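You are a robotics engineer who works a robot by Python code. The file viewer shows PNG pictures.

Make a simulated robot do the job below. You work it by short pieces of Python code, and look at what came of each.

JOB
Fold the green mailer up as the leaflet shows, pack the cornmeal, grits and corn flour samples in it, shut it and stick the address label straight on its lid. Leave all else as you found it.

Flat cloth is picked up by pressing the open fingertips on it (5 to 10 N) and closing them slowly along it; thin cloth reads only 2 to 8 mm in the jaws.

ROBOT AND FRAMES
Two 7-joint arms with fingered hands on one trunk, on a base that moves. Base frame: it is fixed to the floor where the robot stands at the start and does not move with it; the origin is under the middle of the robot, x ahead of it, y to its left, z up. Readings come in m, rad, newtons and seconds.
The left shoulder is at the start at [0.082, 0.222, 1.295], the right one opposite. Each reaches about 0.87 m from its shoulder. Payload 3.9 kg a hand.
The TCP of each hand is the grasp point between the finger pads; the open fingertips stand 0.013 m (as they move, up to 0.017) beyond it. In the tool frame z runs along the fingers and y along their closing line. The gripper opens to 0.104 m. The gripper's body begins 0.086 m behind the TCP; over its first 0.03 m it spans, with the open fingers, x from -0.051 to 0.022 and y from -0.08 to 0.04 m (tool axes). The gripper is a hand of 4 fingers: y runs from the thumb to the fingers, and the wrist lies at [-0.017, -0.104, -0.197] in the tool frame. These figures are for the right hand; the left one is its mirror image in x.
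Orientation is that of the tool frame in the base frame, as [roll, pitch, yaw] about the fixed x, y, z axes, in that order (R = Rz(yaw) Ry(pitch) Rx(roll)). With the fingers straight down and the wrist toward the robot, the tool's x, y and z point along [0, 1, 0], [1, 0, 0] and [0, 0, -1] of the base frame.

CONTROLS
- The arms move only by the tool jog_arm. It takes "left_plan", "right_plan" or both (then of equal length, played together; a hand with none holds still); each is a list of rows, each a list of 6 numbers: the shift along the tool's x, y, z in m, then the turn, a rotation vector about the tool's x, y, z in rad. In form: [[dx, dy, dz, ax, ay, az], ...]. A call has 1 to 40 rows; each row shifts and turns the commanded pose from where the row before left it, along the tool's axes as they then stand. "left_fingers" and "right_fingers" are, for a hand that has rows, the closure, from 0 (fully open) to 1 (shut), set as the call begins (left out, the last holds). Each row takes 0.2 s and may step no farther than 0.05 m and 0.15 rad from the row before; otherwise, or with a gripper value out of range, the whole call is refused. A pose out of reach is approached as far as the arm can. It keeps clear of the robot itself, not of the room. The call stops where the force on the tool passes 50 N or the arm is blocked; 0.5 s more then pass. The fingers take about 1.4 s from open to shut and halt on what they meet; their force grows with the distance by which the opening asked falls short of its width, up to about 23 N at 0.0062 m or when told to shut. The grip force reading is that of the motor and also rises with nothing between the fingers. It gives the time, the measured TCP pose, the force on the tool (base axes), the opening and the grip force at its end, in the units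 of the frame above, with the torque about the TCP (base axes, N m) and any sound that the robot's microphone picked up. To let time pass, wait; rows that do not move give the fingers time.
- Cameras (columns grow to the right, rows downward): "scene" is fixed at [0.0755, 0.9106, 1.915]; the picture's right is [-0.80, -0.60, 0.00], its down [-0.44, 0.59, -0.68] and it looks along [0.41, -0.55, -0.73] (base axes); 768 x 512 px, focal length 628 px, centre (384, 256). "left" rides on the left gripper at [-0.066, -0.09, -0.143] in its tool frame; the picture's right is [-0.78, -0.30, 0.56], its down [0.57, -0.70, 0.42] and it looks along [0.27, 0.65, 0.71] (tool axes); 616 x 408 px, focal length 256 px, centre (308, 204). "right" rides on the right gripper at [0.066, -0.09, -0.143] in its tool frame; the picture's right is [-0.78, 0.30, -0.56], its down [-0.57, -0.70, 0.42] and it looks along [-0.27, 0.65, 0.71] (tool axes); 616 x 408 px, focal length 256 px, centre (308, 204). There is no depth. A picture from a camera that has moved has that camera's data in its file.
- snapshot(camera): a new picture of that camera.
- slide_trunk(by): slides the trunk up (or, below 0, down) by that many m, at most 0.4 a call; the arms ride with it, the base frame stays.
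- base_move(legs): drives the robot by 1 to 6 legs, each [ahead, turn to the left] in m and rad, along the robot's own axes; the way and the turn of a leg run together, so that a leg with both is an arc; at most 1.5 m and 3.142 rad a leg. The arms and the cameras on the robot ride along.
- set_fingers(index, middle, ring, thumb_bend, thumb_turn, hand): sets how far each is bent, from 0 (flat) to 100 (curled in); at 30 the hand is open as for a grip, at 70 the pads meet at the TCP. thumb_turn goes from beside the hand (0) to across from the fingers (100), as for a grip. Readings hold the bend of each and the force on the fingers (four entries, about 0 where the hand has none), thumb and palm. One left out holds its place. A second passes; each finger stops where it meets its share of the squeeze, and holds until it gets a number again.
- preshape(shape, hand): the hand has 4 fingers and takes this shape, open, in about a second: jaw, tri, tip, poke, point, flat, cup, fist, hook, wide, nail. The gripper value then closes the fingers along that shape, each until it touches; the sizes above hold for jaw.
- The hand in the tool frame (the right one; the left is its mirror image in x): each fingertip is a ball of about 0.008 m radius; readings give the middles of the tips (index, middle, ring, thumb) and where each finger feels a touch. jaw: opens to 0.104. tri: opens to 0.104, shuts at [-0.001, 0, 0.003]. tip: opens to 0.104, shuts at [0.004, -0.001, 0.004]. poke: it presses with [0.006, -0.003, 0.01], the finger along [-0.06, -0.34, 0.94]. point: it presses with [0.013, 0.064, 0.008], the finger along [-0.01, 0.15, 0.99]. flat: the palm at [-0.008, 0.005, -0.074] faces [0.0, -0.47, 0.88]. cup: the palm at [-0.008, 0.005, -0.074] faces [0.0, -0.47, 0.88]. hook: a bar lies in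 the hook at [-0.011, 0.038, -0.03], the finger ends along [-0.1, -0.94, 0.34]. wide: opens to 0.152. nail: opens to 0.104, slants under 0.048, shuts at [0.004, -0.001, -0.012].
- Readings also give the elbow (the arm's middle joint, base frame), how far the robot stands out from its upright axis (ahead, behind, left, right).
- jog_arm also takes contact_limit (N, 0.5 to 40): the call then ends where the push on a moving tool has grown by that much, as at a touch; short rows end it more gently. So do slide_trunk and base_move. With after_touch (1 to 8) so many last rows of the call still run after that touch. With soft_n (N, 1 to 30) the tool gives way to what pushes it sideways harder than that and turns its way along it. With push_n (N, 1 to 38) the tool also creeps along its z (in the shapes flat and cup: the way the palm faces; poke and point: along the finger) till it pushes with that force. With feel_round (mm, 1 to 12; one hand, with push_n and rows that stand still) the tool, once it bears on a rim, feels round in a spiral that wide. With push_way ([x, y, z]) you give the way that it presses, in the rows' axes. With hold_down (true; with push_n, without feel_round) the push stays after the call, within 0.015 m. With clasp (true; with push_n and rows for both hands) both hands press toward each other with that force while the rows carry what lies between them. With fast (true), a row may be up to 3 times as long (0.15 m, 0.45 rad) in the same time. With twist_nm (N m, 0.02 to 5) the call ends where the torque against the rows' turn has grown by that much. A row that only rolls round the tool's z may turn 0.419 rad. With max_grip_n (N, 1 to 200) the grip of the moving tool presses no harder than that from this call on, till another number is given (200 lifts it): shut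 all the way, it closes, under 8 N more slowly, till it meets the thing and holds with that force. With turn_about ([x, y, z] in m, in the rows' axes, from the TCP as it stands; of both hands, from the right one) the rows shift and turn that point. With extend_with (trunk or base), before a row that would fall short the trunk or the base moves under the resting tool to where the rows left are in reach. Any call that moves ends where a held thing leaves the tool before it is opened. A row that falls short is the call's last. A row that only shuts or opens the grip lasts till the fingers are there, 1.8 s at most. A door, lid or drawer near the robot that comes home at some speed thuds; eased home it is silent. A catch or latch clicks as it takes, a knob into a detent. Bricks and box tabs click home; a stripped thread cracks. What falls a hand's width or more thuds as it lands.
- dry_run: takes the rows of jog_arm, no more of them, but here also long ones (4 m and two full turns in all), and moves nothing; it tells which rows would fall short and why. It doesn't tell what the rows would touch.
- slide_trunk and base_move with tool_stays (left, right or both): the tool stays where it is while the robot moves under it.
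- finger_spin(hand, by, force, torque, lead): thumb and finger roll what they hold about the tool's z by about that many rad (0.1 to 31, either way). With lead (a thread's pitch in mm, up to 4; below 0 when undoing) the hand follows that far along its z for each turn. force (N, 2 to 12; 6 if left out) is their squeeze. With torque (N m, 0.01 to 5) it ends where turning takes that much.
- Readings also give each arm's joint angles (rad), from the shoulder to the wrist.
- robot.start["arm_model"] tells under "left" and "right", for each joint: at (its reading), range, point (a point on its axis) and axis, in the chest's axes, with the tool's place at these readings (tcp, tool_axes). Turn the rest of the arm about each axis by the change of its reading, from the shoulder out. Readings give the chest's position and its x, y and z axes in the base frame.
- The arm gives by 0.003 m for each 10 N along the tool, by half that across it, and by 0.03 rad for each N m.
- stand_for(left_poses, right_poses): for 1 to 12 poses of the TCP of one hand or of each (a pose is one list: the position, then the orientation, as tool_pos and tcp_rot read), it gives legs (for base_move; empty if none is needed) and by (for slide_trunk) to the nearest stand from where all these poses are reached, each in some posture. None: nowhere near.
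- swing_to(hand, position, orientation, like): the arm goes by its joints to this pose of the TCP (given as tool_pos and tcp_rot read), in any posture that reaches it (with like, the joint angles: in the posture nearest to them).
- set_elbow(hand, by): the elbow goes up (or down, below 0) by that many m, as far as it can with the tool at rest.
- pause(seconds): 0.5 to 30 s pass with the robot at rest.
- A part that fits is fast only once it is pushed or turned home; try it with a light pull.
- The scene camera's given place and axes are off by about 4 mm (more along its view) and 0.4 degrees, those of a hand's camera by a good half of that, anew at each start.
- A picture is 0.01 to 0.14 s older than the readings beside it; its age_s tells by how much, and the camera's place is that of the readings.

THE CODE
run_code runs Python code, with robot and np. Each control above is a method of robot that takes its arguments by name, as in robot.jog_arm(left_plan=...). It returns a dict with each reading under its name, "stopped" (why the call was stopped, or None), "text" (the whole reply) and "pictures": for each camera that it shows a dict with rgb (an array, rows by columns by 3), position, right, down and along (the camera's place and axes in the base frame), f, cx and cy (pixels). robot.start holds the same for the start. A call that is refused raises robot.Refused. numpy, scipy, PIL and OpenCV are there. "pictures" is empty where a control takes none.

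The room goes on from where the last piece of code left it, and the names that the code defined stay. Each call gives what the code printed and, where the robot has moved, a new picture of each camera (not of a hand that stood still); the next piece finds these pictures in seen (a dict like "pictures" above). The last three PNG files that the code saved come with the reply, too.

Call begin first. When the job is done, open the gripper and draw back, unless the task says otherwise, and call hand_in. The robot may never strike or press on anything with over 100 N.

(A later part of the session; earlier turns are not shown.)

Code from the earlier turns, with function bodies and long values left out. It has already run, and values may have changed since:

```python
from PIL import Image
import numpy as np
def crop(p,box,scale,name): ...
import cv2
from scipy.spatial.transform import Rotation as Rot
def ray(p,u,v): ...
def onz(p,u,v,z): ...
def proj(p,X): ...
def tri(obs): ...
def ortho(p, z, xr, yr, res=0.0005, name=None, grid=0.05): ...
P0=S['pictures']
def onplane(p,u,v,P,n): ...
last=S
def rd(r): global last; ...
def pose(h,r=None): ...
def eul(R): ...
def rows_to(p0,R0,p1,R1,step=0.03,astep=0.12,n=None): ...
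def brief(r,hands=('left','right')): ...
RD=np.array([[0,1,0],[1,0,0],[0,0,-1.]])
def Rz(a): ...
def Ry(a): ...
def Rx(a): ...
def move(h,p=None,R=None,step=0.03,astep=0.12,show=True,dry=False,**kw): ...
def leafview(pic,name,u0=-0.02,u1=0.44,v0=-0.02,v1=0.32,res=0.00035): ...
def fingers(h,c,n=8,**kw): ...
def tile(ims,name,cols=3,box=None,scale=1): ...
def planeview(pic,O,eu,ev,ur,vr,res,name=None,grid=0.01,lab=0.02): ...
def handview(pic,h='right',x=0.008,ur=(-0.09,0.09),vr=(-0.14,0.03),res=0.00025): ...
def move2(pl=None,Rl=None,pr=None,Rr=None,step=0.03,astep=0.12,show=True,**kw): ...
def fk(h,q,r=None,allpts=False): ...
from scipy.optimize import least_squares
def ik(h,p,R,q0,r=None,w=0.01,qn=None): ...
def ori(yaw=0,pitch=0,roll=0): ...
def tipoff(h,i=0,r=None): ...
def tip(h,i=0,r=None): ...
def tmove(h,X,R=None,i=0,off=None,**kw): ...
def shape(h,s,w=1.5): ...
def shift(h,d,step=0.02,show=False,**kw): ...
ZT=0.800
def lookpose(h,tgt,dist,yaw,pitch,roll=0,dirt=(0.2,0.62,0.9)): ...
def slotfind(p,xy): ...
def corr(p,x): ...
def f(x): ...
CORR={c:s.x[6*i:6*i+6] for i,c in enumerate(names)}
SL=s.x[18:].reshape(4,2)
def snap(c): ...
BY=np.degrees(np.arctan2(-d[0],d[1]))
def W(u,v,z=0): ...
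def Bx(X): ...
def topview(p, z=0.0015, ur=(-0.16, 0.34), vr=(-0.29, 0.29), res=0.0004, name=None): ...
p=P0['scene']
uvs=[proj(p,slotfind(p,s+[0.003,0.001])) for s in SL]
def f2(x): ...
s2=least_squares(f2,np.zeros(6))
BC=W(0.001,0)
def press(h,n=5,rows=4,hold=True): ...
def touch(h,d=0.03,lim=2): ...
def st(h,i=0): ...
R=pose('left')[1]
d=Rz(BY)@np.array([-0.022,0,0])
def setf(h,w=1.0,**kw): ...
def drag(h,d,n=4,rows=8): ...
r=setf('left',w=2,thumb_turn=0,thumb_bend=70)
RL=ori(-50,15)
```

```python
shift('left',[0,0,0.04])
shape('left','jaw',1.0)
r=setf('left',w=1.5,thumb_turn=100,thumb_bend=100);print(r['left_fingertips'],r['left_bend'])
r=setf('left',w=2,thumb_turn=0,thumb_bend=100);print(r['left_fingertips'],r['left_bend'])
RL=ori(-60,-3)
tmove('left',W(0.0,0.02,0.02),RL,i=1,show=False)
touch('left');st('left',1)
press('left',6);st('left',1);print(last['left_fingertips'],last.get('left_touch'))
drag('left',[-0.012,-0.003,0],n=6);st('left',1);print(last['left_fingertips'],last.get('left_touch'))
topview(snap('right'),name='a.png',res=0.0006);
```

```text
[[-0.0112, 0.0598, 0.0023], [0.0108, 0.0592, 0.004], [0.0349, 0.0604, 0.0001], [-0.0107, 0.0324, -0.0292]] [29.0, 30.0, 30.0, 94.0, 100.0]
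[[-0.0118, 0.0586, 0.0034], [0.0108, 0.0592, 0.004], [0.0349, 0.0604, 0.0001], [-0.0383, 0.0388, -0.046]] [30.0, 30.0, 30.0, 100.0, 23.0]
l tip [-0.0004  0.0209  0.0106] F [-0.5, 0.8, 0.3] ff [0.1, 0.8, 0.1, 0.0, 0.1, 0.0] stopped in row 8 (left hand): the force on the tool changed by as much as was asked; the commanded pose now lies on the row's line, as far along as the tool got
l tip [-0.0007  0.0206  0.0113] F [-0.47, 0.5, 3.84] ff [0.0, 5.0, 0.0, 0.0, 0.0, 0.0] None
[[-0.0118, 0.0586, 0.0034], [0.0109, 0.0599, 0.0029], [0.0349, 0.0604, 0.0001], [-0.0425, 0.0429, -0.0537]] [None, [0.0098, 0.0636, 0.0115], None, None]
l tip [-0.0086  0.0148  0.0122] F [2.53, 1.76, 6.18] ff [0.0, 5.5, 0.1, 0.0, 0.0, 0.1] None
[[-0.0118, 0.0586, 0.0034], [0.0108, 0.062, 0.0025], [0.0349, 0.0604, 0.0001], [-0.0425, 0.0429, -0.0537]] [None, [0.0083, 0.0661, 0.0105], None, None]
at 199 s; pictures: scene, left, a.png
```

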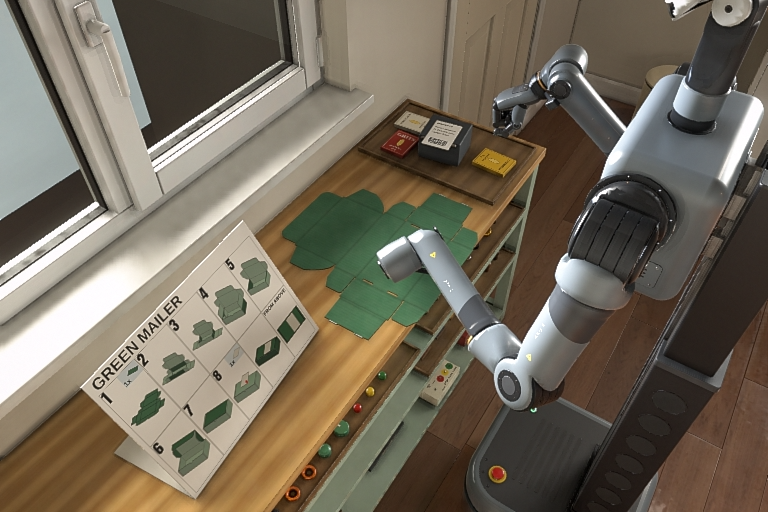

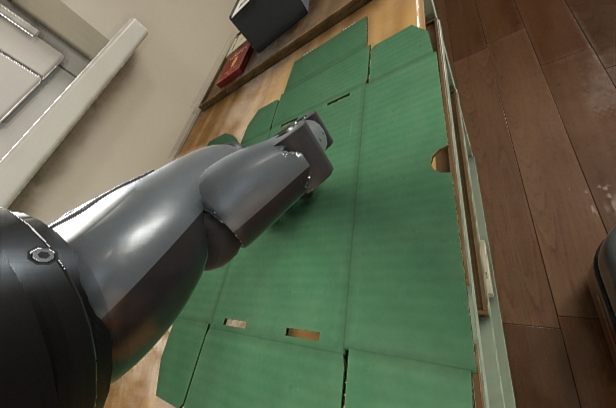

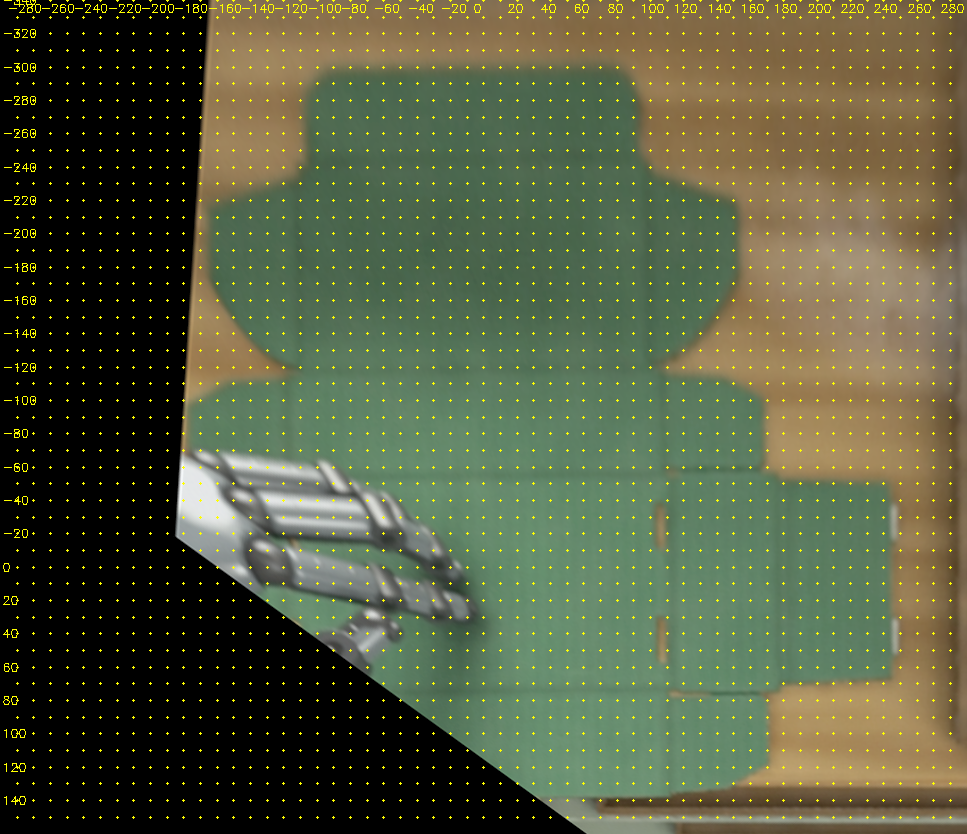

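```python
shift('left',[0,0,0.04])
shape('left','point',1.5)
def locate(pics,show=True):
    global BC,BY
    M=[(0.0335,0.110),(-0.0345,0.110),(0.0335,-0.110),(-0.0345,-0.110)]
    a=[];b=[]
    for p,ks in pics:
        for k in ks:
            a.append(M[k]);b.append(slotfind(p,W(*M[k])[:2])[:2])
    a=np.array(a);b=np.array(b)
    s=least_squares(lambda x:(a@Rz(x[2])[:2,:2].T+x[:2]-b).ravel()*1000,[BC[0],BC[1],BY])
    print('res mm',np.round(s.fun,1),'pose',np.round(s.x,4));BC=np.r_[s.x[:2],ZT];BY=s.x[2]
BC=W(-0.012,0.003)
RL=ori(-60,22)
tmove('left',W(-0.005,0.055,0.05),RL,show=False)
locate([(snap('left'),(2,3)),(snap('right'),(2,3)),(snap('left'),(1,))])
tmove('left',W(-0.005,0.055,0.018),RL,show=False)
touch('left');press('left',6);st('left')
shape('right','nail',1.0); fingers('right',0.55)
r=setf('right',index=100,w=1.5);print(r['right_fingertips'],r['right_bend'])
RR=ori(15,-15)
tmove('right',W(-0.16,-0.045,0.06),RR,i=3,show=False)
tmove('right',W(-0.16,-0.045,-0.009),RR,i=3,show=False);st('right',3)
topview(snap('right'),name='a.png',res=0.0004,ur=(-0.2,0.1),vr=(-0.2,0.2));
```

```text
res mm [ 0.6 -0.6  1.5 -0.7 -1.2  0.2 -0.7  0.2 -0.2  0.9] pose [0.6506 0.054  4.5967]
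l tip [-0.0059  0.0539  0.0113] F [-0.58, -0.29, 3.84] ff [4.6, 0.1, 0.1, 0.1, 0.0, 0.0] None
[[0.0083, -0.0085, -0.0543], [-0.0114, -0.0042, -0.0457], [-0.0302, -0.0064, -0.0544], [0.0014, -0.0315, -0.0125]] [98.0, 93.0, 95.0, 40.0, 100.0]
r tip [-0.1599 -0.0441 -0.0098] F [0.5, -0.4, 0.2] ff [0.1, 0.0, 0.1, 0.0, 0.0, 0.0] None
at 221 s; pictures: scene, right, left, a.png
```

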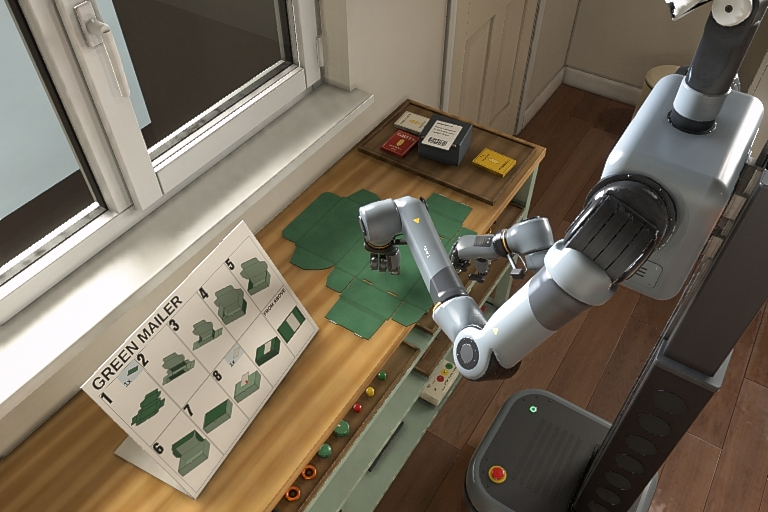

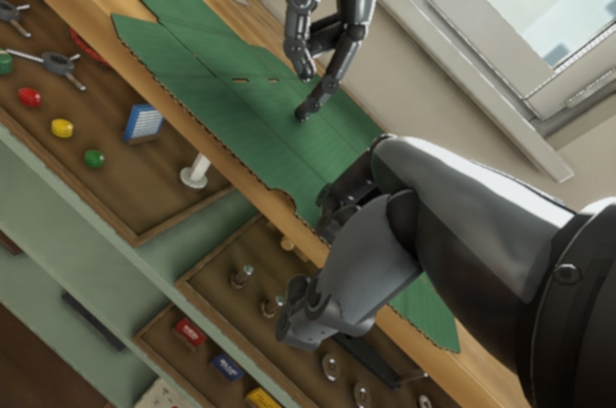

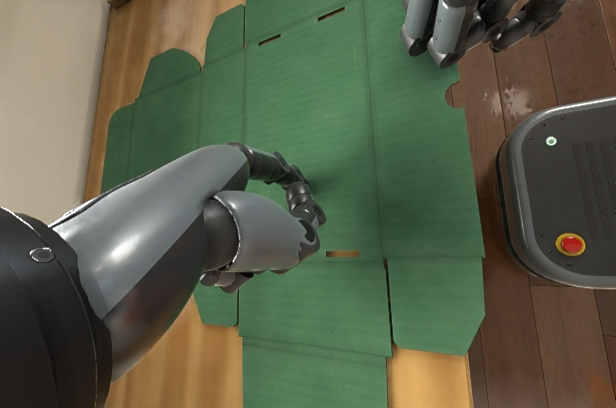

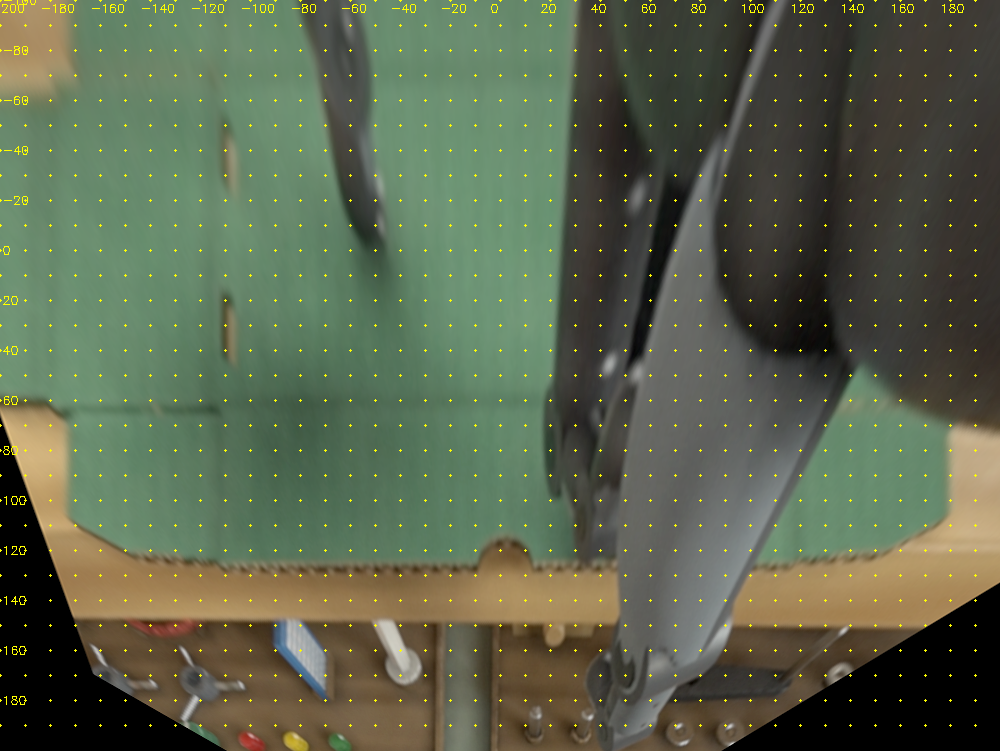

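```python
def mkrows(h,pts,Rs=None,off=None,i=0,step=0.008,astep=0.1):
    p,R=pose(h); off=tipoff(h,i) if off is None else np.array(off); rows=[]
    for k,X in enumerate(pts):
        R1=R if Rs is None else (Rs if isinstance(Rs,np.ndarray) and Rs.ndim==2 else Rs[k])
        X0=p+R@off; rv=Rot.from_matrix(R.T@R1).as_rotvec()
        n=max(1,int(np.ceil(max(np.linalg.norm(X-X0)/step,np.linalg.norm(rv)/astep)-1e-6)))
        dR=Rot.from_rotvec(rv/n).as_matrix()
        for j in range(n):
            Rn=R@dR; pn=X0+(X-X0)*(j+1)/n-Rn@off
            rows.append(list(R.T@(pn-p))+list(rv/n)); p,R=pn,Rn
    return rows
def path(h,pts,Rs=None,off=None,i=0,step=0.008,astep=0.1,tail=0,**kw):
    rows=mkrows(h,pts,Rs,off,i,step,astep)+[[0]*6]*tail
    for k in range(0,len(rows),40):
        r=rd(robot.jog_arm(**{h+'_plan':rows[k:k+40]},**kw))
        if r['stopped']: print('STOP',r['stopped']); break
    for k in r:
        if 'sound' in k or 'heard' in k: print(k,r[k])
    return r
def frontpt(th,r,v,o=0.0085):
    t=np.radians(th); return W(-0.0645-r*np.cos(t)-o*np.sin(t),v,0.001+r*np.sin(t)-o*np.cos(t))
v=-0.045
path('right',[W(-0.135,v,-0.0105),W(-0.126,v,-0.0095)],i=3,step=0.005);st('right',3)
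path('right',[W(-0.1255,v,-0.003),W(-0.123,v,0.004)],i=3,step=0.003);st('right',3);st('left')
path('right',[W(-0.119,v,0.009),frontpt(22,0.053,v)],i=3,step=0.003);st('right',3);st('left')
path('right',[frontpt(a,0.052,v) for a in (28,34,40)],i=3,step=0.005,tail=3);st('right',3);st('left')
```

```text
r tip [-0.1268 -0.0439 -0.0096] F [0.2, -0.1, -0.2] ff [0.1, 0.0, 0.0, 0.1, 0.5, 0.1] None
r tip [-0.1249 -0.0475  0.0038] F [-1.2, -0.5, -3.7] ff [0.0, 0.0, 0.0, 0.0, 3.0, 0.0] None
l tip [-0.0043  0.052   0.0108] F [1.2, -0.6, 6.1] ff [6.9, 0.0, 0.0, 0.1, 0.1, 0.1] None
r tip [-0.117  -0.0459  0.0131] F [-2.1, -1.9, -3.2] ff [0.0, 0.0, 0.0, 0.0, 3.9, 0.1] None
l tip [-0.003   0.0529  0.0136] F [2.7, -0.3, 7.2] ff [7.6, 0.1, 0.0, 0.0, 0.0, 0.0] None
r tip [-0.1097 -0.0439  0.0272] F [-3.22, -1.67, -3.32] ff [0.1, 0.1, 0.0, 0.1, 4.0, 0.0] None
l tip [-0.0016  0.0527  0.0162] F [3.21, -0.34, 7.22] ff [7.1, 0.0, 0.1, 0.0, 0.0, 0.0] None
at 228 s; pictures: scene, right, left
```

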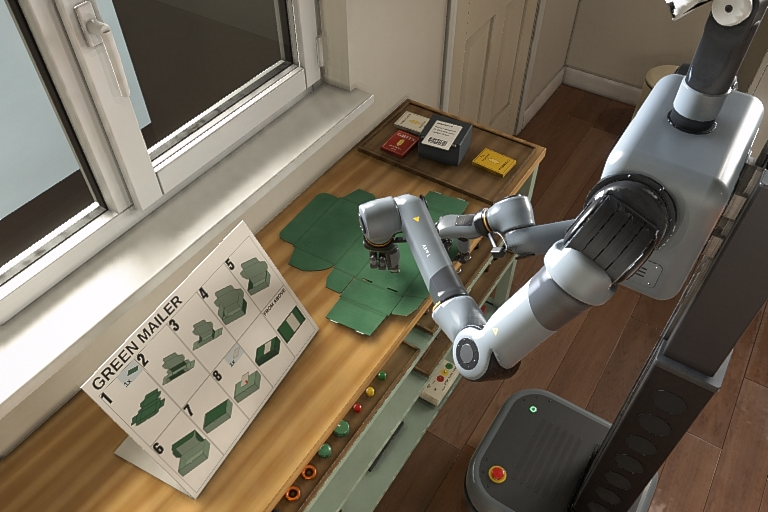

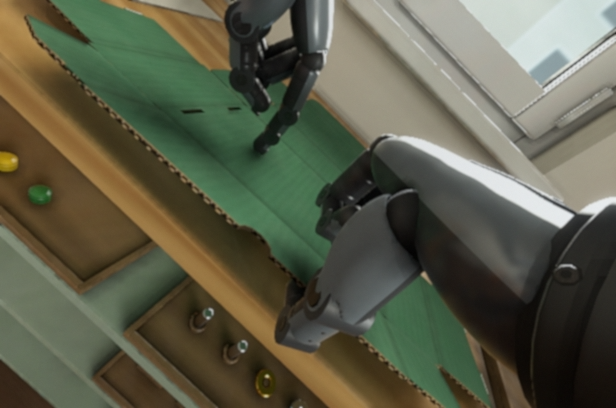

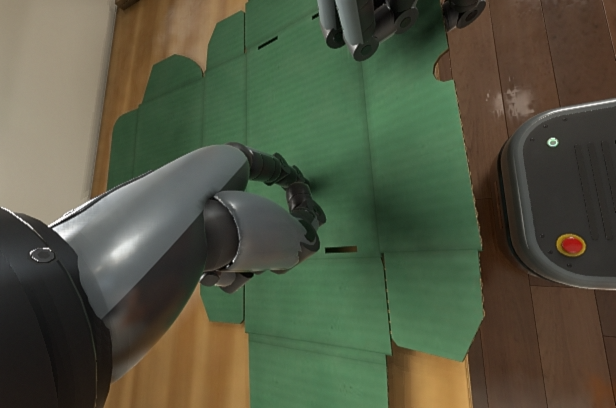

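```python
pa=snap('left');pb=snap('right')
path('right',[W(-0.116,v,0.018),W(-0.121,v,0.0105)],i=3,step=0.004,tail=2);st('right',3);st('left')
path('right',[W(-0.14,v,0.009)],i=3,step=0.004,tail=2);st('right',3);st('left')
tile([pa,pb,snap('left'),snap('right')],'a.png',2,scale=1.2)
topview(snap('left'),name='b.png',res=0.0004,ur=(-0.15,0.15),vr=(-0.2,0.26));
```

```text
r tip [-0.1209 -0.042   0.0124] F [0.33, 0.33, -2.32] ff [0.0, 0.1, 0.0, 0.1, 2.4, 0.0] None
l tip [-0.0053  0.0533  0.014 ] F [0.32, -0.13, 4.37] ff [5.8, 0.1, 0.0, 0.1, 0.0, 0.1] None
r tip [-0.1404 -0.0465  0.0111] F [0.28, -0.01, -0.17] ff [0.0, 0.0, 0.0, 0.0, 0.1, 0.0] None
l tip [-0.0048  0.0545  0.0085] F [-0.38, 0.08, 5.16] ff [7.1, 0.0, 0.0, 0.1, 0.0, 0.1] None
at 231 s; pictures: scene, right, left, a.png, b.png
```

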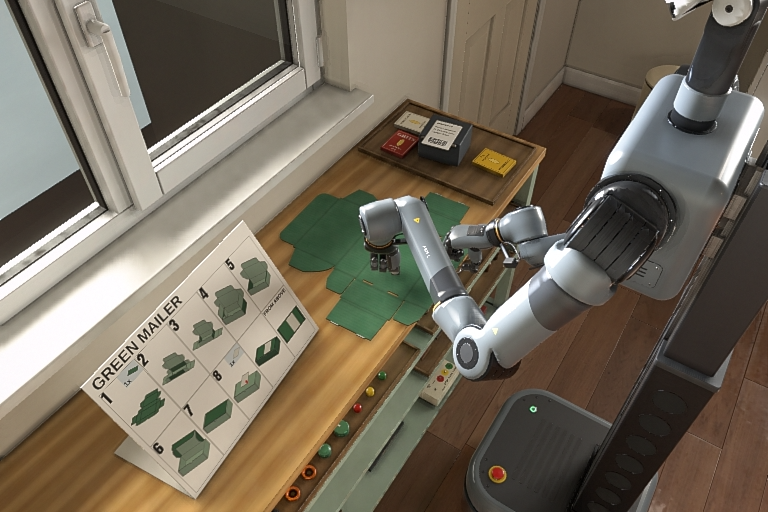

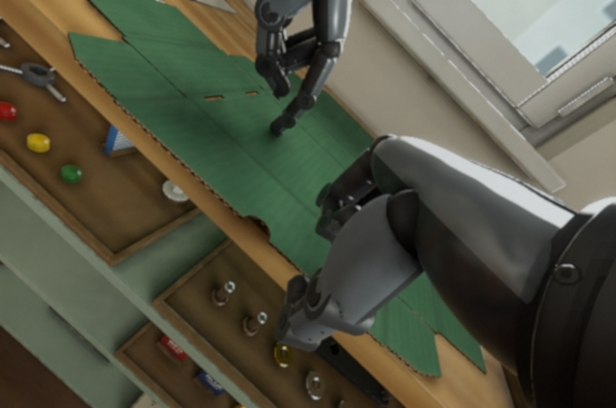

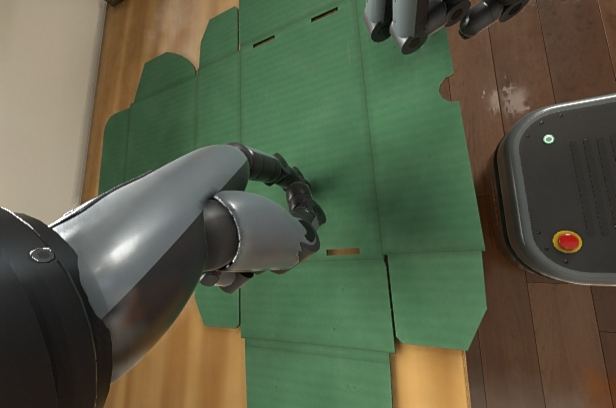

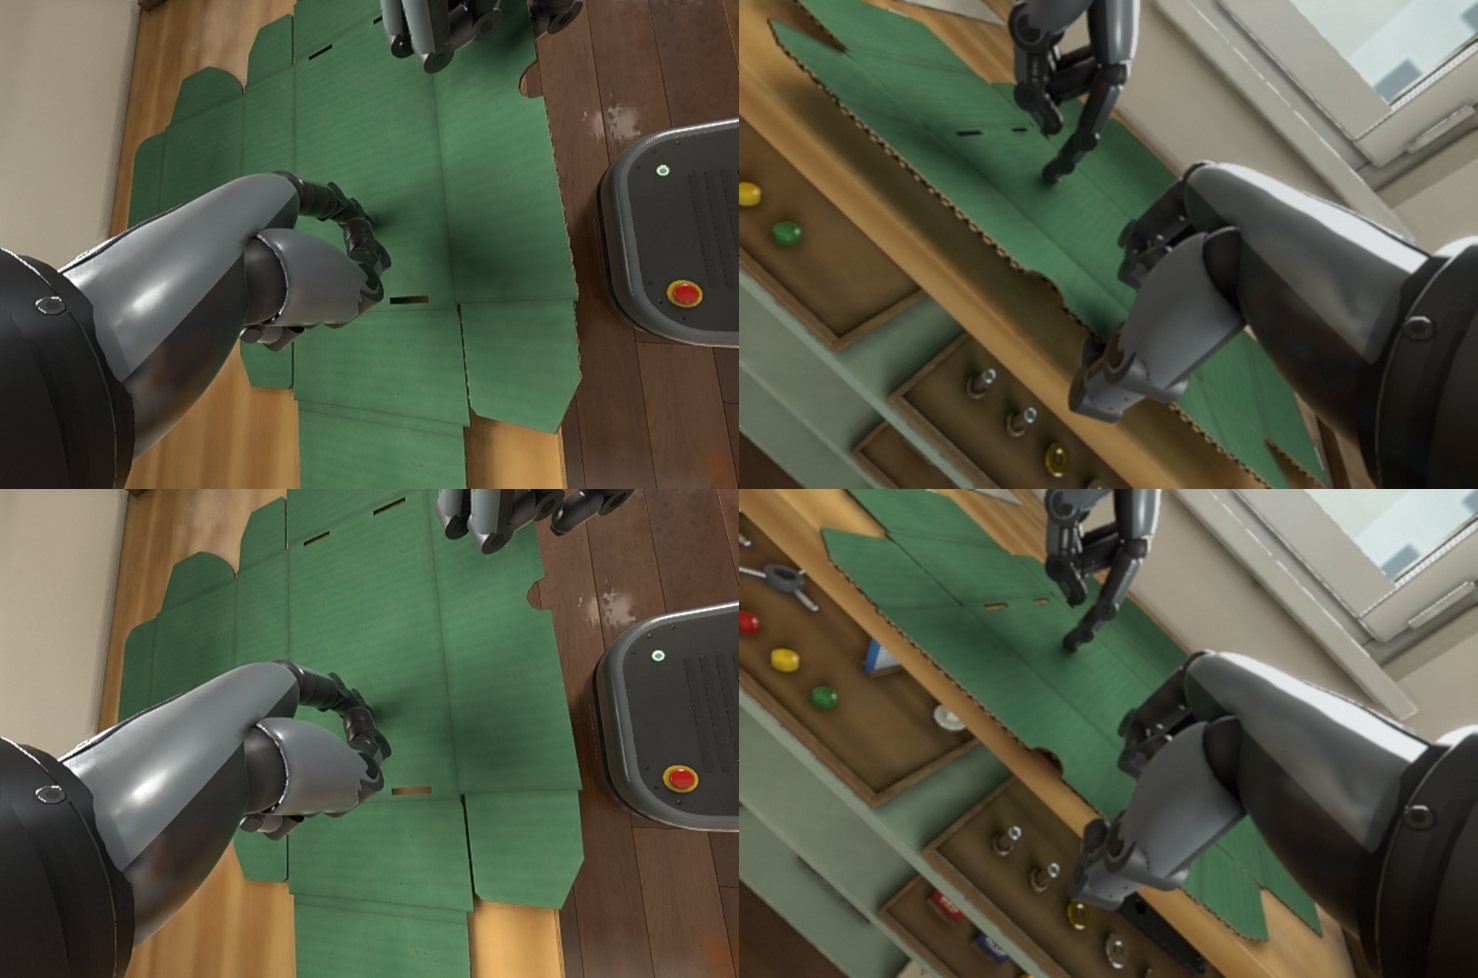

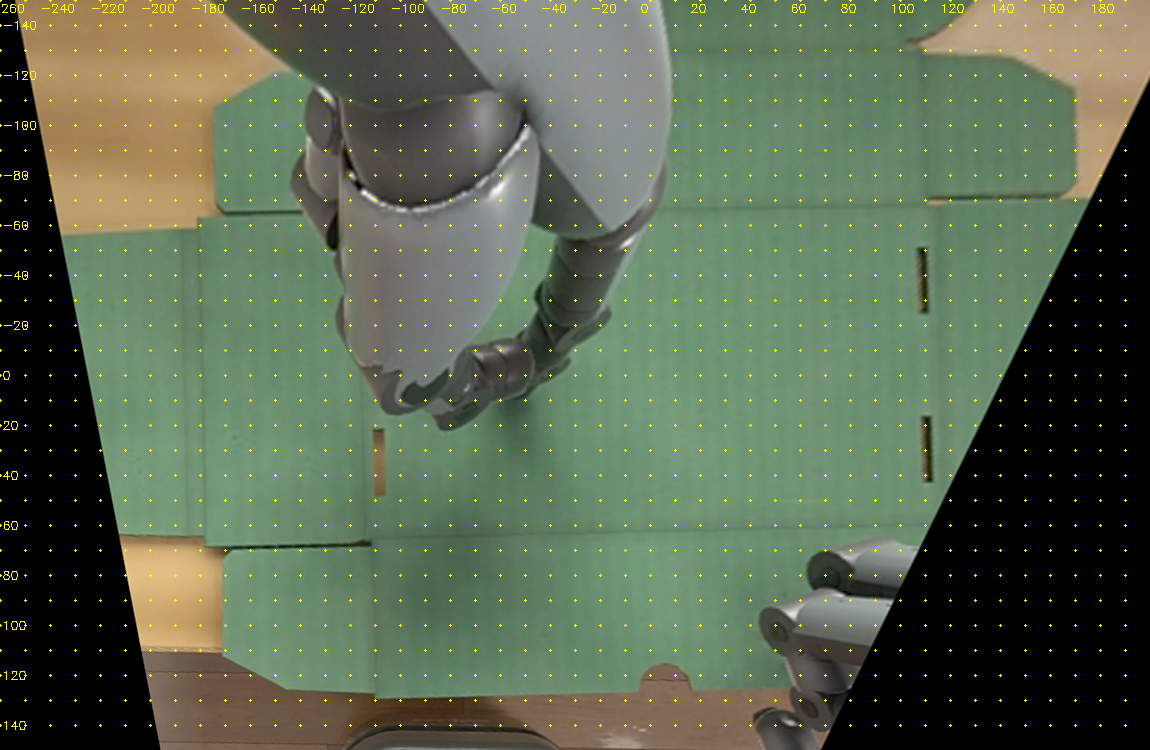

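```python
locate([(snap('left'),(1,2,3))])
def hold(h,X,R,N=10,i=0,above=0.012):
    tmove(h,np.array(X)+[0,0,0.0105+above],R,i=i,show=False)
    touch(h)
    for k in range(10):
        f=sum(last[h+'_finger forces'])
        if f>N-1: break
        R_=pose(h)[1]
        rd(robot.jog_arm(**{h+'_plan':[list(R_.T@[0,0,-min(0.002,max(0.0005,(N-f)*0.0003))])+[0,0,0]]+[[0]*6]*2}))
    st(h,i)
shift('left',[0,0,0.015])
hold('left',W(-0.035,0.035,0),ori(-70,20),10)
print(last['left_fingertips'][0])
v=-0.03;RR=ori(0,-15)
path('right',[W(-0.145,v,-0.0095)],RR,i=3)
path('right',[W(-0.135,v,-0.0105),W(-0.125,v,-0.0095)],i=3,step=0.005);st('right',3)
path('right',[W(-0.124,v,-0.003),W(-0.121,v,0.004),W(-0.117,v,0.009),frontpt(22,0.051,v)],i=3,step=0.003);st('right',3);st('left')
for a in (35,50,65):
    path('right',[frontpt(b,0.051,v) for b in (a-10,a-5,a)],i=3,step=0.005,tail=2);st('right',3);st('left')
```

```text
res mm [-1.6 -1.4 -9.8 -6.1 11.4  7.6] pose [0.6463 0.0501 3.4815]
l tip [-0.035   0.0361  0.0097] F [-1.43, 2.35, 10.74] ff [10.4, 0.0, 0.0, 0.0, 0.0, 0.0] None
[-0.0127, 0.0624, 0.001]
r tip [-0.1246 -0.0312 -0.0111] F [-1.1, 0.4, -0.1] ff [0.0, 0.1, 0.1, 0.0, 0.0, 0.0] None
r tip [-0.1158 -0.0308  0.0106] F [-2.8, -1.8, -3.3] ff [0.1, 0.0, 0.1, 0.0, 4.1, 0.1] None
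l tip [-0.03    0.0321  0.0117] F [1.2, 1.8, 8.5] ff [8.1, 0.0, 0.1, 0.1, 0.0, 0.1] None
r tip [-0.112  -0.0304  0.0225] F [-3.58, -2.63, -3.8] ff [0.0, 0.1, 0.0, 0.0, 4.9, 0.1] None
l tip [-0.0299  0.033   0.0119] F [2.19, 1.49, 8.42] ff [8.1, 0.0, 0.1, 0.0, 0.0, 0.1] None
r tip [-0.1026 -0.0288  0.0372] F [-2.72, -1.17, -3.75] ff [0.1, 0.0, 0.0, 0.0, 4.8, 0.0] None
l tip [-0.0317  0.036   0.0107] F [2.46, -0.04, 8.61] ff [8.8, 0.0, 0.1, 0.1, 0.0, 0.0] None
r tip [-0.094  -0.0305  0.0418] F [-3.94, -0.97, -2.41] ff [0.0, 0.0, 0.1, 0.1, 4.7, 0.1] None
l tip [-0.0312  0.0361  0.0108] F [3.3, -0.2, 8.35] ff [7.6, 0.0, 0.1, 0.1, 0.0, 0.0] None
at 250 s; pictures: scene, right, left
```

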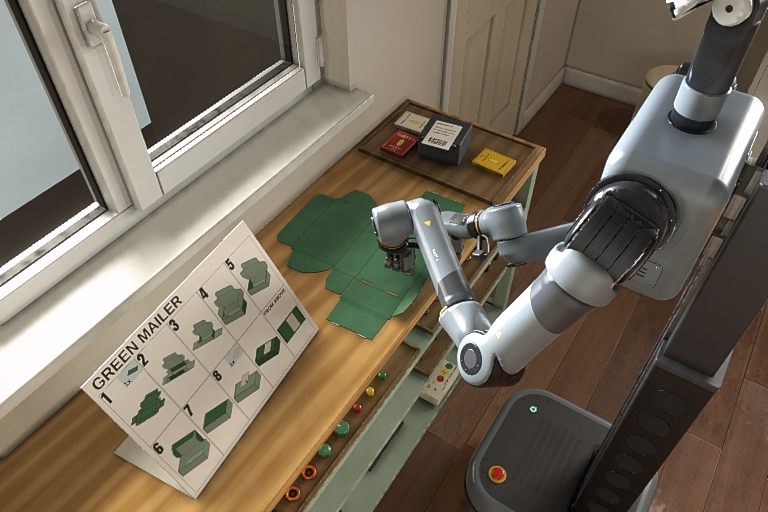

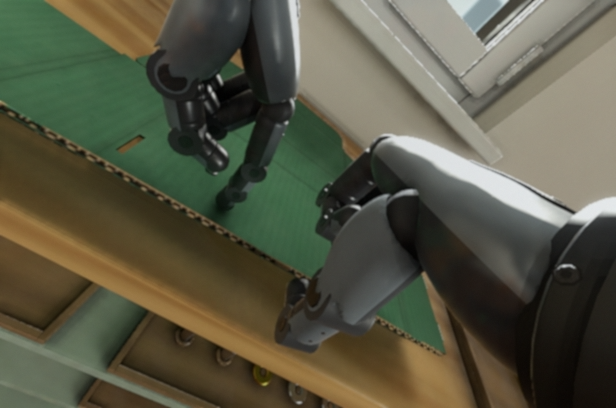

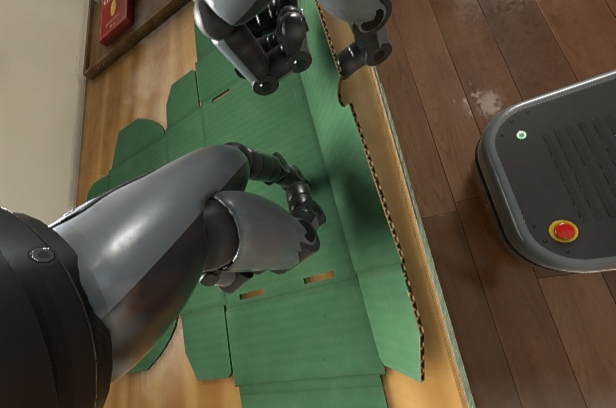

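```python
from scipy.optimize import minimize
HU,HV=0.0645,0.1165
ANG=dict(F=0,B=0,FL=0,FR=0,BL=0,BR=0,SL=0,SR=0,IL=0,IR=0,L=0,T=0,DL=0,DR=0)
def child(O,d,n,a):
    t=np.radians(a); return O,d*np.cos(t)+n*np.sin(t),n*np.cos(t)-d*np.sin(t)
EAR=[(0.003,0),(0.003,0.055),(0.008,0.06),(0.046,0.06),(0.058,0.036),(0.061,0)]
DUST=[(0.003,0),(0.008,0.014),(0.018,0.027),(0.032,0.039),(0.055,0.054),(0.098,0.054),(0.116,0)]
def panels(a):
    eu,ev,ez=np.eye(3);P={};FR={}
    z0=ez*0.001
    P['floor']=np.array([[HU,HV,0],[HU,-HV,0],[-HU,-HV,0],[-HU,HV,0]])+z0
    for k,s,Lw in (('F',-1,0.0635),('B',1,0.0625)):
        O,d,n=child(eu*s*HU+z0,eu*s,ez,a[k]);FR[k]=(O,d,n,ev)
        P[k]=np.array([O+ev*0.113,O+ev*0.113+d*Lw,O-ev*0.113+d*Lw,O-ev*0.113])
        for k2,s2 in (('L',1),('R',-1)):
            O2,d2,n2=child(O+ev*s2*0.113,ev*s2,n,a[k+k2]);FR[k+k2]=(O2,d2,n2,d)
            P[k+k2]=np.array([O2+d*x+d2*y for x,y in EAR])
    O,d,n,_=FR['B'];O,d,n=child(O+d*0.0625,d,n,a['L']);FR['L']=(O,d,n,ev)
    P['L']=np.array([O+ev*0.105,O+ev*0.105+d*0.125,O-ev*0.105+d*0.125,O-ev*0.105])
    for k2,s2 in (('L',1),('R',-1)):
        O2,d2,n2=child(O+ev*s2*0.105,ev*s2,n,a['D'+k2]);FR['D'+k2]=(O2,d2,n2,d)
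        P['D'+k2]=np.array([O2+d*x+d2*y for x,y in DUST])
    O,d,n=child(O+d*0.125,d,n,a['T']);FR['T']=(O,d,n,ev)
    P['T']=np.array([O+ev*y+d*x for x,y in [(0,.1),(.038,.099),(.05,.094),(.055,.082),(.055,-.082),(.05,-.094),(.038,-.099),(0,-.1)]])
    for k2,s2 in (('L',1),('R',-1)):
        O,d,n=child(ev*s2*HV+z0,ev*s2,ez,a['S'+k2]);FR['S'+k2]=(O,d,n,eu)
        P['S'+k2]=np.array([O+eu*.0655,O+eu*.0655+d*.0635,O-eu*.0655+d*.0635,O-eu*.0655])
        O,d,n=child(O+d*.0635,d,n,a['I'+k2]/2)
        P['M'+k2]=np.array([O+eu*.0615,O+eu*.0615+d*.006,O-eu*.0615+d*.006,O-eu*.0615])
        O,d,n=child(O+d*.006,d,n,a['I'+k2]/2);FR['I'+k2]=(O,d,n,eu)
        P['I'+k2]=np.array([O+eu*.0615,O+eu*.0585+d*.062,O-eu*.0585+d*.062,O-eu*.0615])
    return P,FR
def toW(X,bc=None,by=None): return (BC if bc is None else bc)+np.asarray(X)@Rz(BY if by is None else by).T
def clipz(p,X,zn=0.02):
    w=(X-p['position'])@p['along'];out=[]
    for i in range(len(X)):
        j=(i+1)%len(X)
        if w[i]>zn: out.append(X[i])
        if (w[i]>zn)!=(w[j]>zn): out.append(X[i]+(X[j]-X[i])*(zn-w[i])/(w[j]-w[i]))
    return np.array(out)
def classes(p):
    im=cv2.GaussianBlur(p['rgb'],(0,0),0.6).astype(np.float32);R_,G_,B_=im[...,0],im[...,1],im[...,2];s=R_+G_+B_+20
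    g=np.clip(((G_-R_)/s-0.01)/0.04,0,1)*np.clip(((G_-B_)/s-0.02)/0.03,0,1)
    w=np.clip(((R_-G_)/s-0.01)/0.04,0,1)*np.clip(((R_-B_)/s-0.07)/0.04,0,1)
    return g,w
def render(p,polys):
    m=np.zeros(p['rgb'].shape[:2],np.uint8);H,Wd=m.shape
    m=np.zeros((H*2,Wd*2),np.uint8)
    for X in polys:
        X=clipz(p,X)
        if len(X)>2: cv2.fillPoly(m,[np.round((proj(p,X)*2+0.5)*16).astype(np.int32)],255,cv2.LINE_8,4)
    return cv2.resize(m,(Wd,H),interpolation=cv2.INTER_AREA).astype(np.float32)/255
def fit(pics,keys=(),posefit=True,show=True):
    global BC,BY
    cl=[classes(p) for p in pics];cl=[(w-g)*(3 if p['f']>400 else 1) for (g,w),p in zip(cl,pics)]
    def un(x):
        a=dict(ANG)
        for k,xx in zip(keys,x[3:]): a[k]=ANG[k]+xx*2
        return (BC+[x[0]*.001,x[1]*.001,0],BY+x[2]*.4,a) if posefit else (BC,BY,a)
    def cost(x):
        bc,by,a=un(x);P,_=panels(a);polys=[toW(X,bc,by) for X in P.values()]
        return sum(float((render(p,polys)*c).sum()) for p,c in zip(pics,cl))
    x=np.zeros(3+len(keys));c0=cost(x);idx=range(0 if posefit else 3,len(x))
    for stp in (4,2,1,0.5):
        for it in range(12):
            imp=False
            for i in idx:
                for sg in (1,-1):
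                    y=x.copy();y[i]+=sg*stp;c=cost(y)
                    if c<c0-1: x,c0,imp=y,c,True;break
            if not imp: break
    bc,by,a=un(x);d=Bx(bc);BC,BY=np.array(bc),by;ANG.update(a)
    if show: print('BC',np.round(BC,4),'BY %.2f'%BY,'moved',np.round(d[:2]*1000,1),{k:round(float(ANG[k]),1) for k in keys})
def overlay(p,scale=2,box=None,only=None,gamma=0.75):
    im=cv2.resize(p['rgb'],None,fx=scale,fy=scale,interpolation=cv2.INTER_CUBIC)
    im=(255*(im/255.)**gamma).astype(np.uint8)
    P,_=panels(ANG)
    for k,X in P.items():
        if only is not None and k not in only: continue
        X=clipz(p,toW(X))
        if len(X)>2: cv2.polylines(im,[np.round(((proj(p,X)+0.5)*scale-0.5)*16).astype(np.int32)],True,(255,60,255),1,cv2.LINE_AA,4)
    if box: im=im[int(box[1]*scale):int(box[3]*scale),int(box[0]*scale):int(box[2]*scale)]
    return im
def look(keys=(),posefit=True,dofit=True,cams=('left','right','scene'),save=True):
    global PICS
    PICS={c:snap(c) for c in ('left','right','scene')}
    if dofit: fit([PICS[c] for c in cams],keys,posefit)
    if save:
        a=overlay(PICS['left'],1.4);b=overlay(PICS['right'],1.4);c=overlay(PICS['scene'],3,(260,150,500,350))
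        T=np.zeros((a.shape[0]*2,a.shape[1]+c.shape[1],3),np.uint8)
        T[:a.shape[0],:a.shape[1]]=a;T[a.shape[0]:,:a.shape[1]]=b;T[:c.shape[0],a.shape[1]:]=c
        Image.fromarray(T).save('ov.png')
ANG['F']=55
look(['F'])
st('right',3);st('left')
```

```text
BC [0.6568 0.0526 0.8   ] BY 7.48 moved [10.6  1.9] {'F': 54.0}
r tip [-0.1066 -0.0249  0.0418] F [-3.94, -0.97, -2.41] ff [0.0, 0.0, 0.1, 0.1, 4.7, 0.1] None
l tip [-0.0393  0.0371  0.0108] F [3.3, -0.2, 8.35] ff [7.6, 0.0, 0.1, 0.1, 0.0, 0.0] None
at 250 s; pictures: ov.png
```

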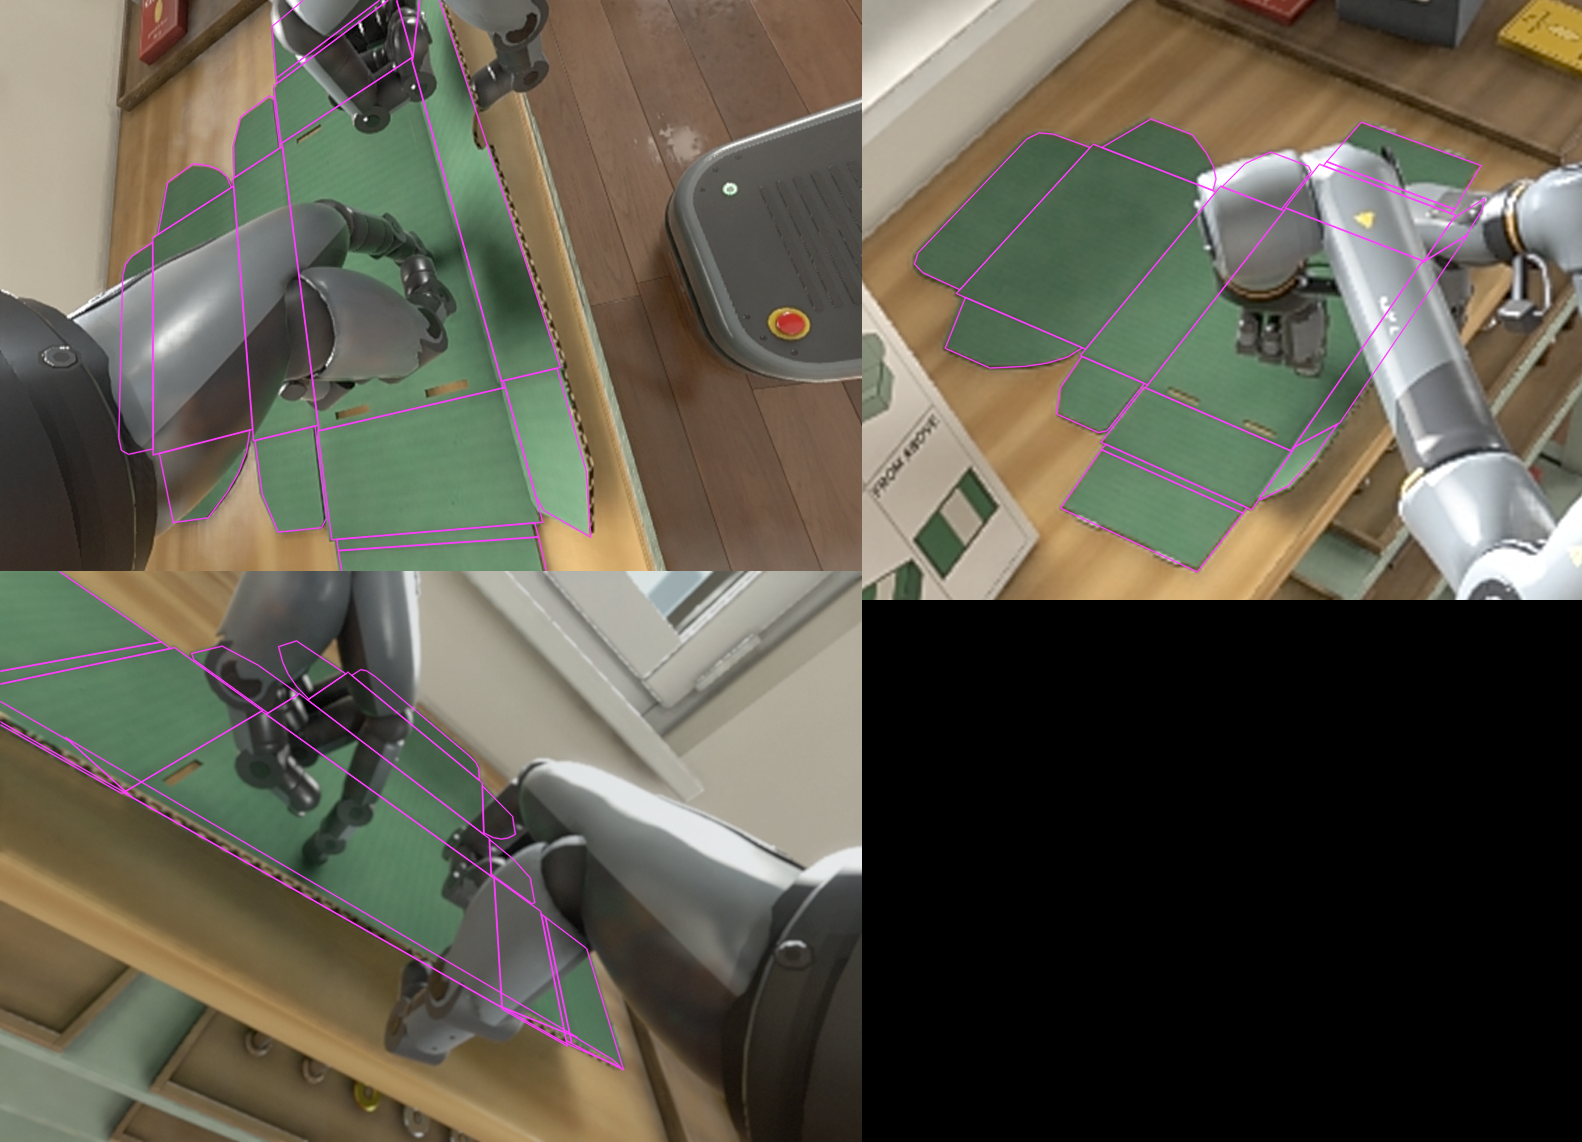

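```python
v=-0.025
path('right',[frontpt(58,0.054,v),frontpt(64,0.051,v),frontpt(72,0.05,v),frontpt(80,0.05,v)],i=3,step=0.004,tail=2);st('right',3);st('left')
ANG['F']=75;look(['F'],save=False)
path('right',[frontpt(a,0.05,v) for a in (70,60,50,40)],i=3,step=0.005,tail=2);st('right',3)
path('right',[W(-0.15,v,0.025)],i=3,step=0.008,tail=2);st('right',3)
ANG['F']=40;look(['F'])
```

```text
r tip [-0.0819 -0.0249  0.0492] F [-3.9, -1.14, -1.53] ff [0.1, 0.1, 0.0, 0.0, 3.9, 0.1] None
l tip [-0.0405  0.0365  0.0112] F [1.96, 0.27, 8.13] ff [7.9, 0.0, 0.0, 0.0, 0.0, 0.0] None
BC [0.6683 0.0576 0.8   ] BY 10.68 moved [12.1  3.5] {'F': 67.0}
r tip [-0.1078 -0.0244  0.0291] F [-0.2, -0.15, -0.32] ff [0.1, 0.0, 0.0, 0.1, 0.4, 0.0] None
r tip [-0.1491 -0.0252  0.025 ] F [0.01, -0.19, -0.13] ff [0.0, 0.0, 0.0, 0.0, 0.1, 0.0] None
BC [0.6713 0.0606 0.8   ] BY 11.48 moved [3.5 2.4] {'F': 40.0}
at 257 s; pictures: scene, right, ov.png
```

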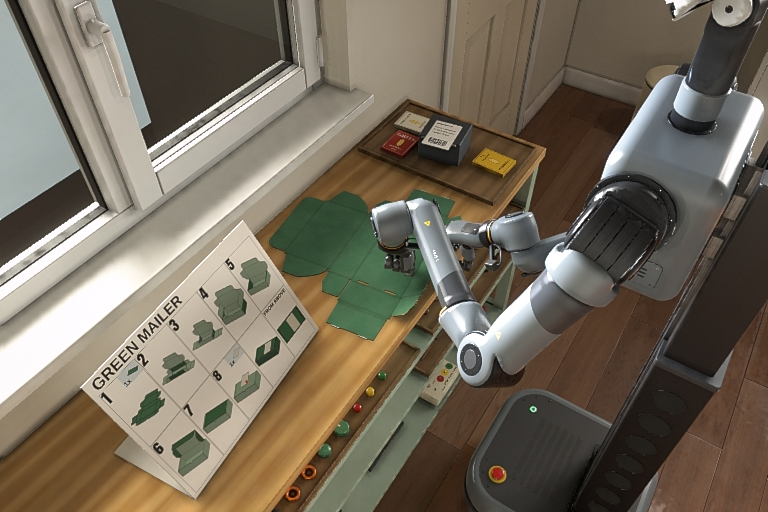

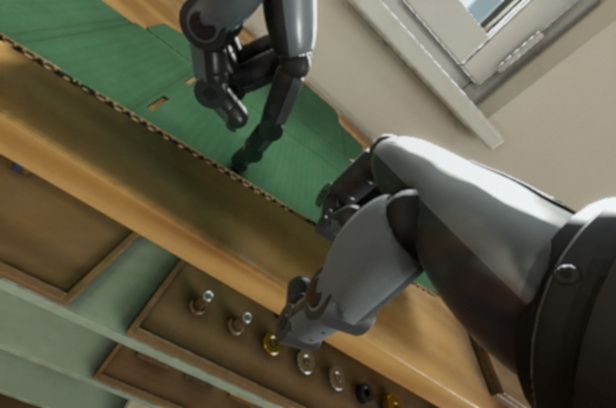

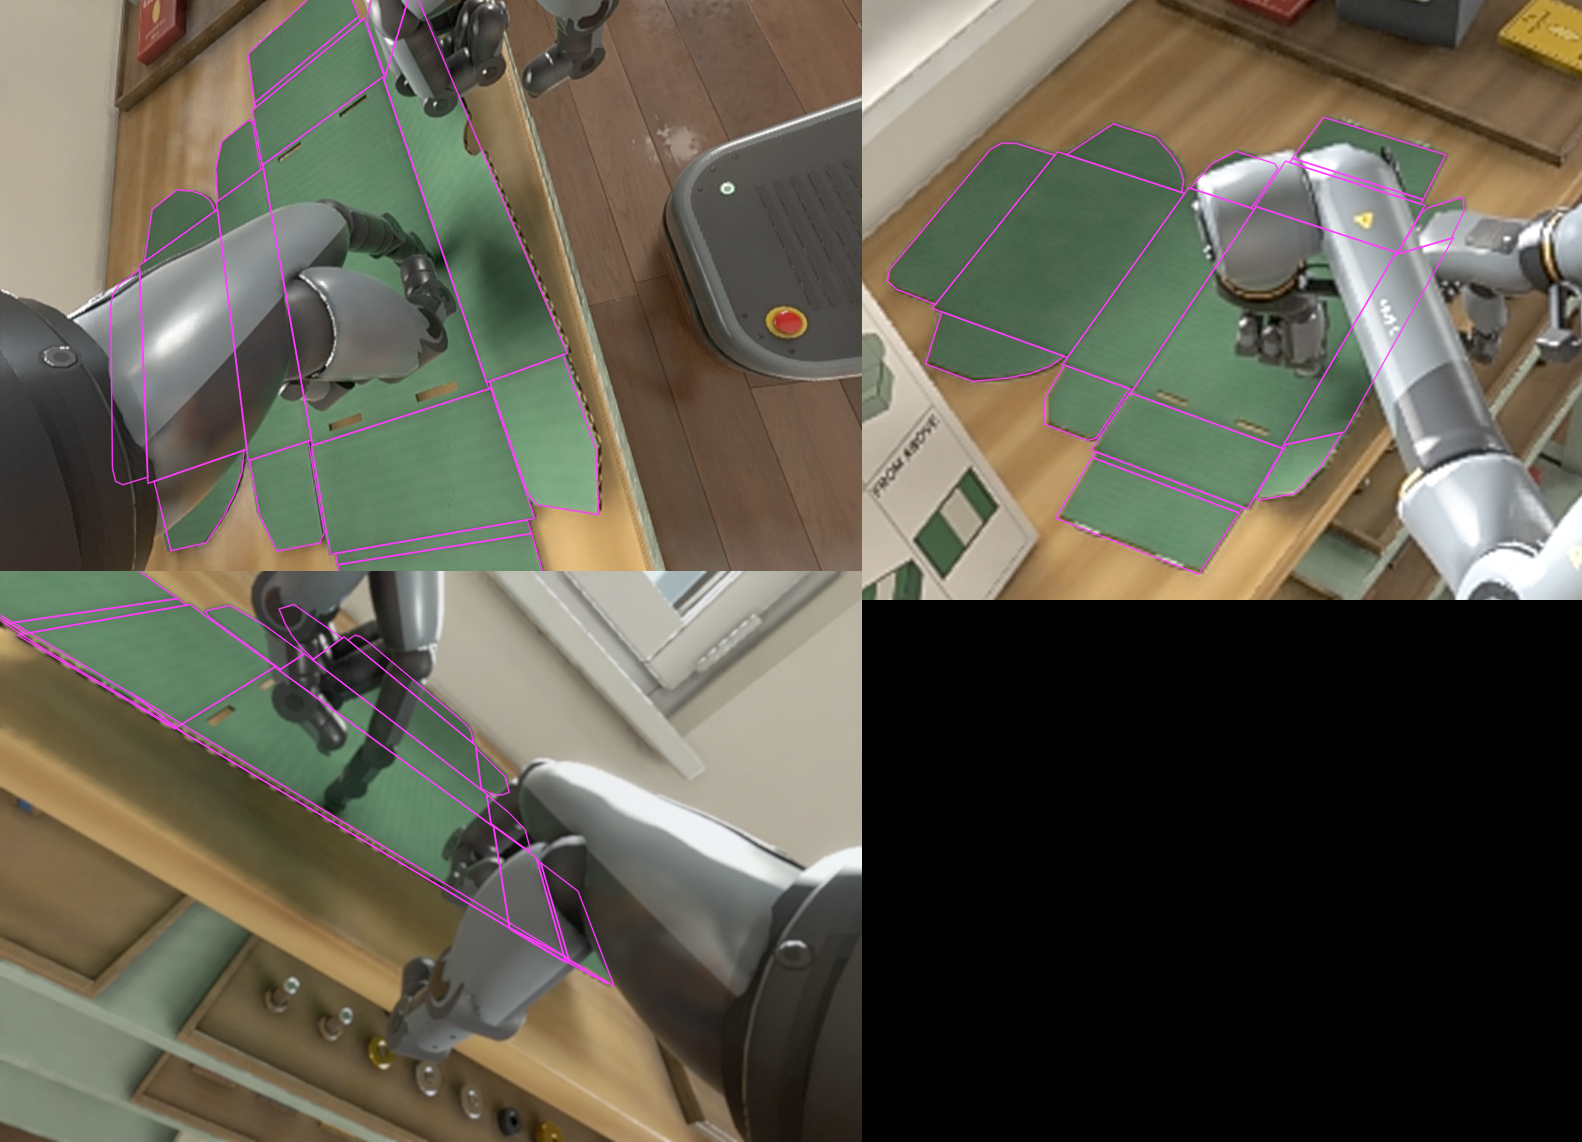

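```python
path('right',[W(-0.17,-0.08,0.09)],i=3,step=0.02)
shift('left',[0,0,0.06])
shape('left','jaw',1.0)
r=setf('left',w=2,index=40,middle=40,ring=40,thumb_turn=100,thumb_bend=100);print(r['left_fingertips'],r['left_bend'])
def ori(yaw=0,pitch=0,roll=0): return Rz(BY+yaw)@Ry(pitch)@Rx(roll)@RD
RL=ori(-80,-20,0)
for i in range(4): print(np.round((RL@(tipoff('left',i)-tipoff('left',1))),4))
tmove('left',W(0.01,0.0,0.05),RL,i=1,show=False)
p,R=pose('left');pic=snap('right')
crop(pic,(50,0,400,250),3,'a.png')
```

```text
[[-0.0106, 0.0479, 0.0044], [0.0114, 0.0464, 0.0044], [0.0337, 0.0476, 0.0006], [-0.0109, 0.0344, -0.0302]] [39.0, 40.0, 40.0, 95.0, 100.0]
[-0.02   -0.0094  0.0005]
[0. 0. 0.]
[0.0207 0.0083 0.004 ]
[-0.0292  0.0133  0.0284]
at 266 s; pictures: scene, right, left, a.png
```

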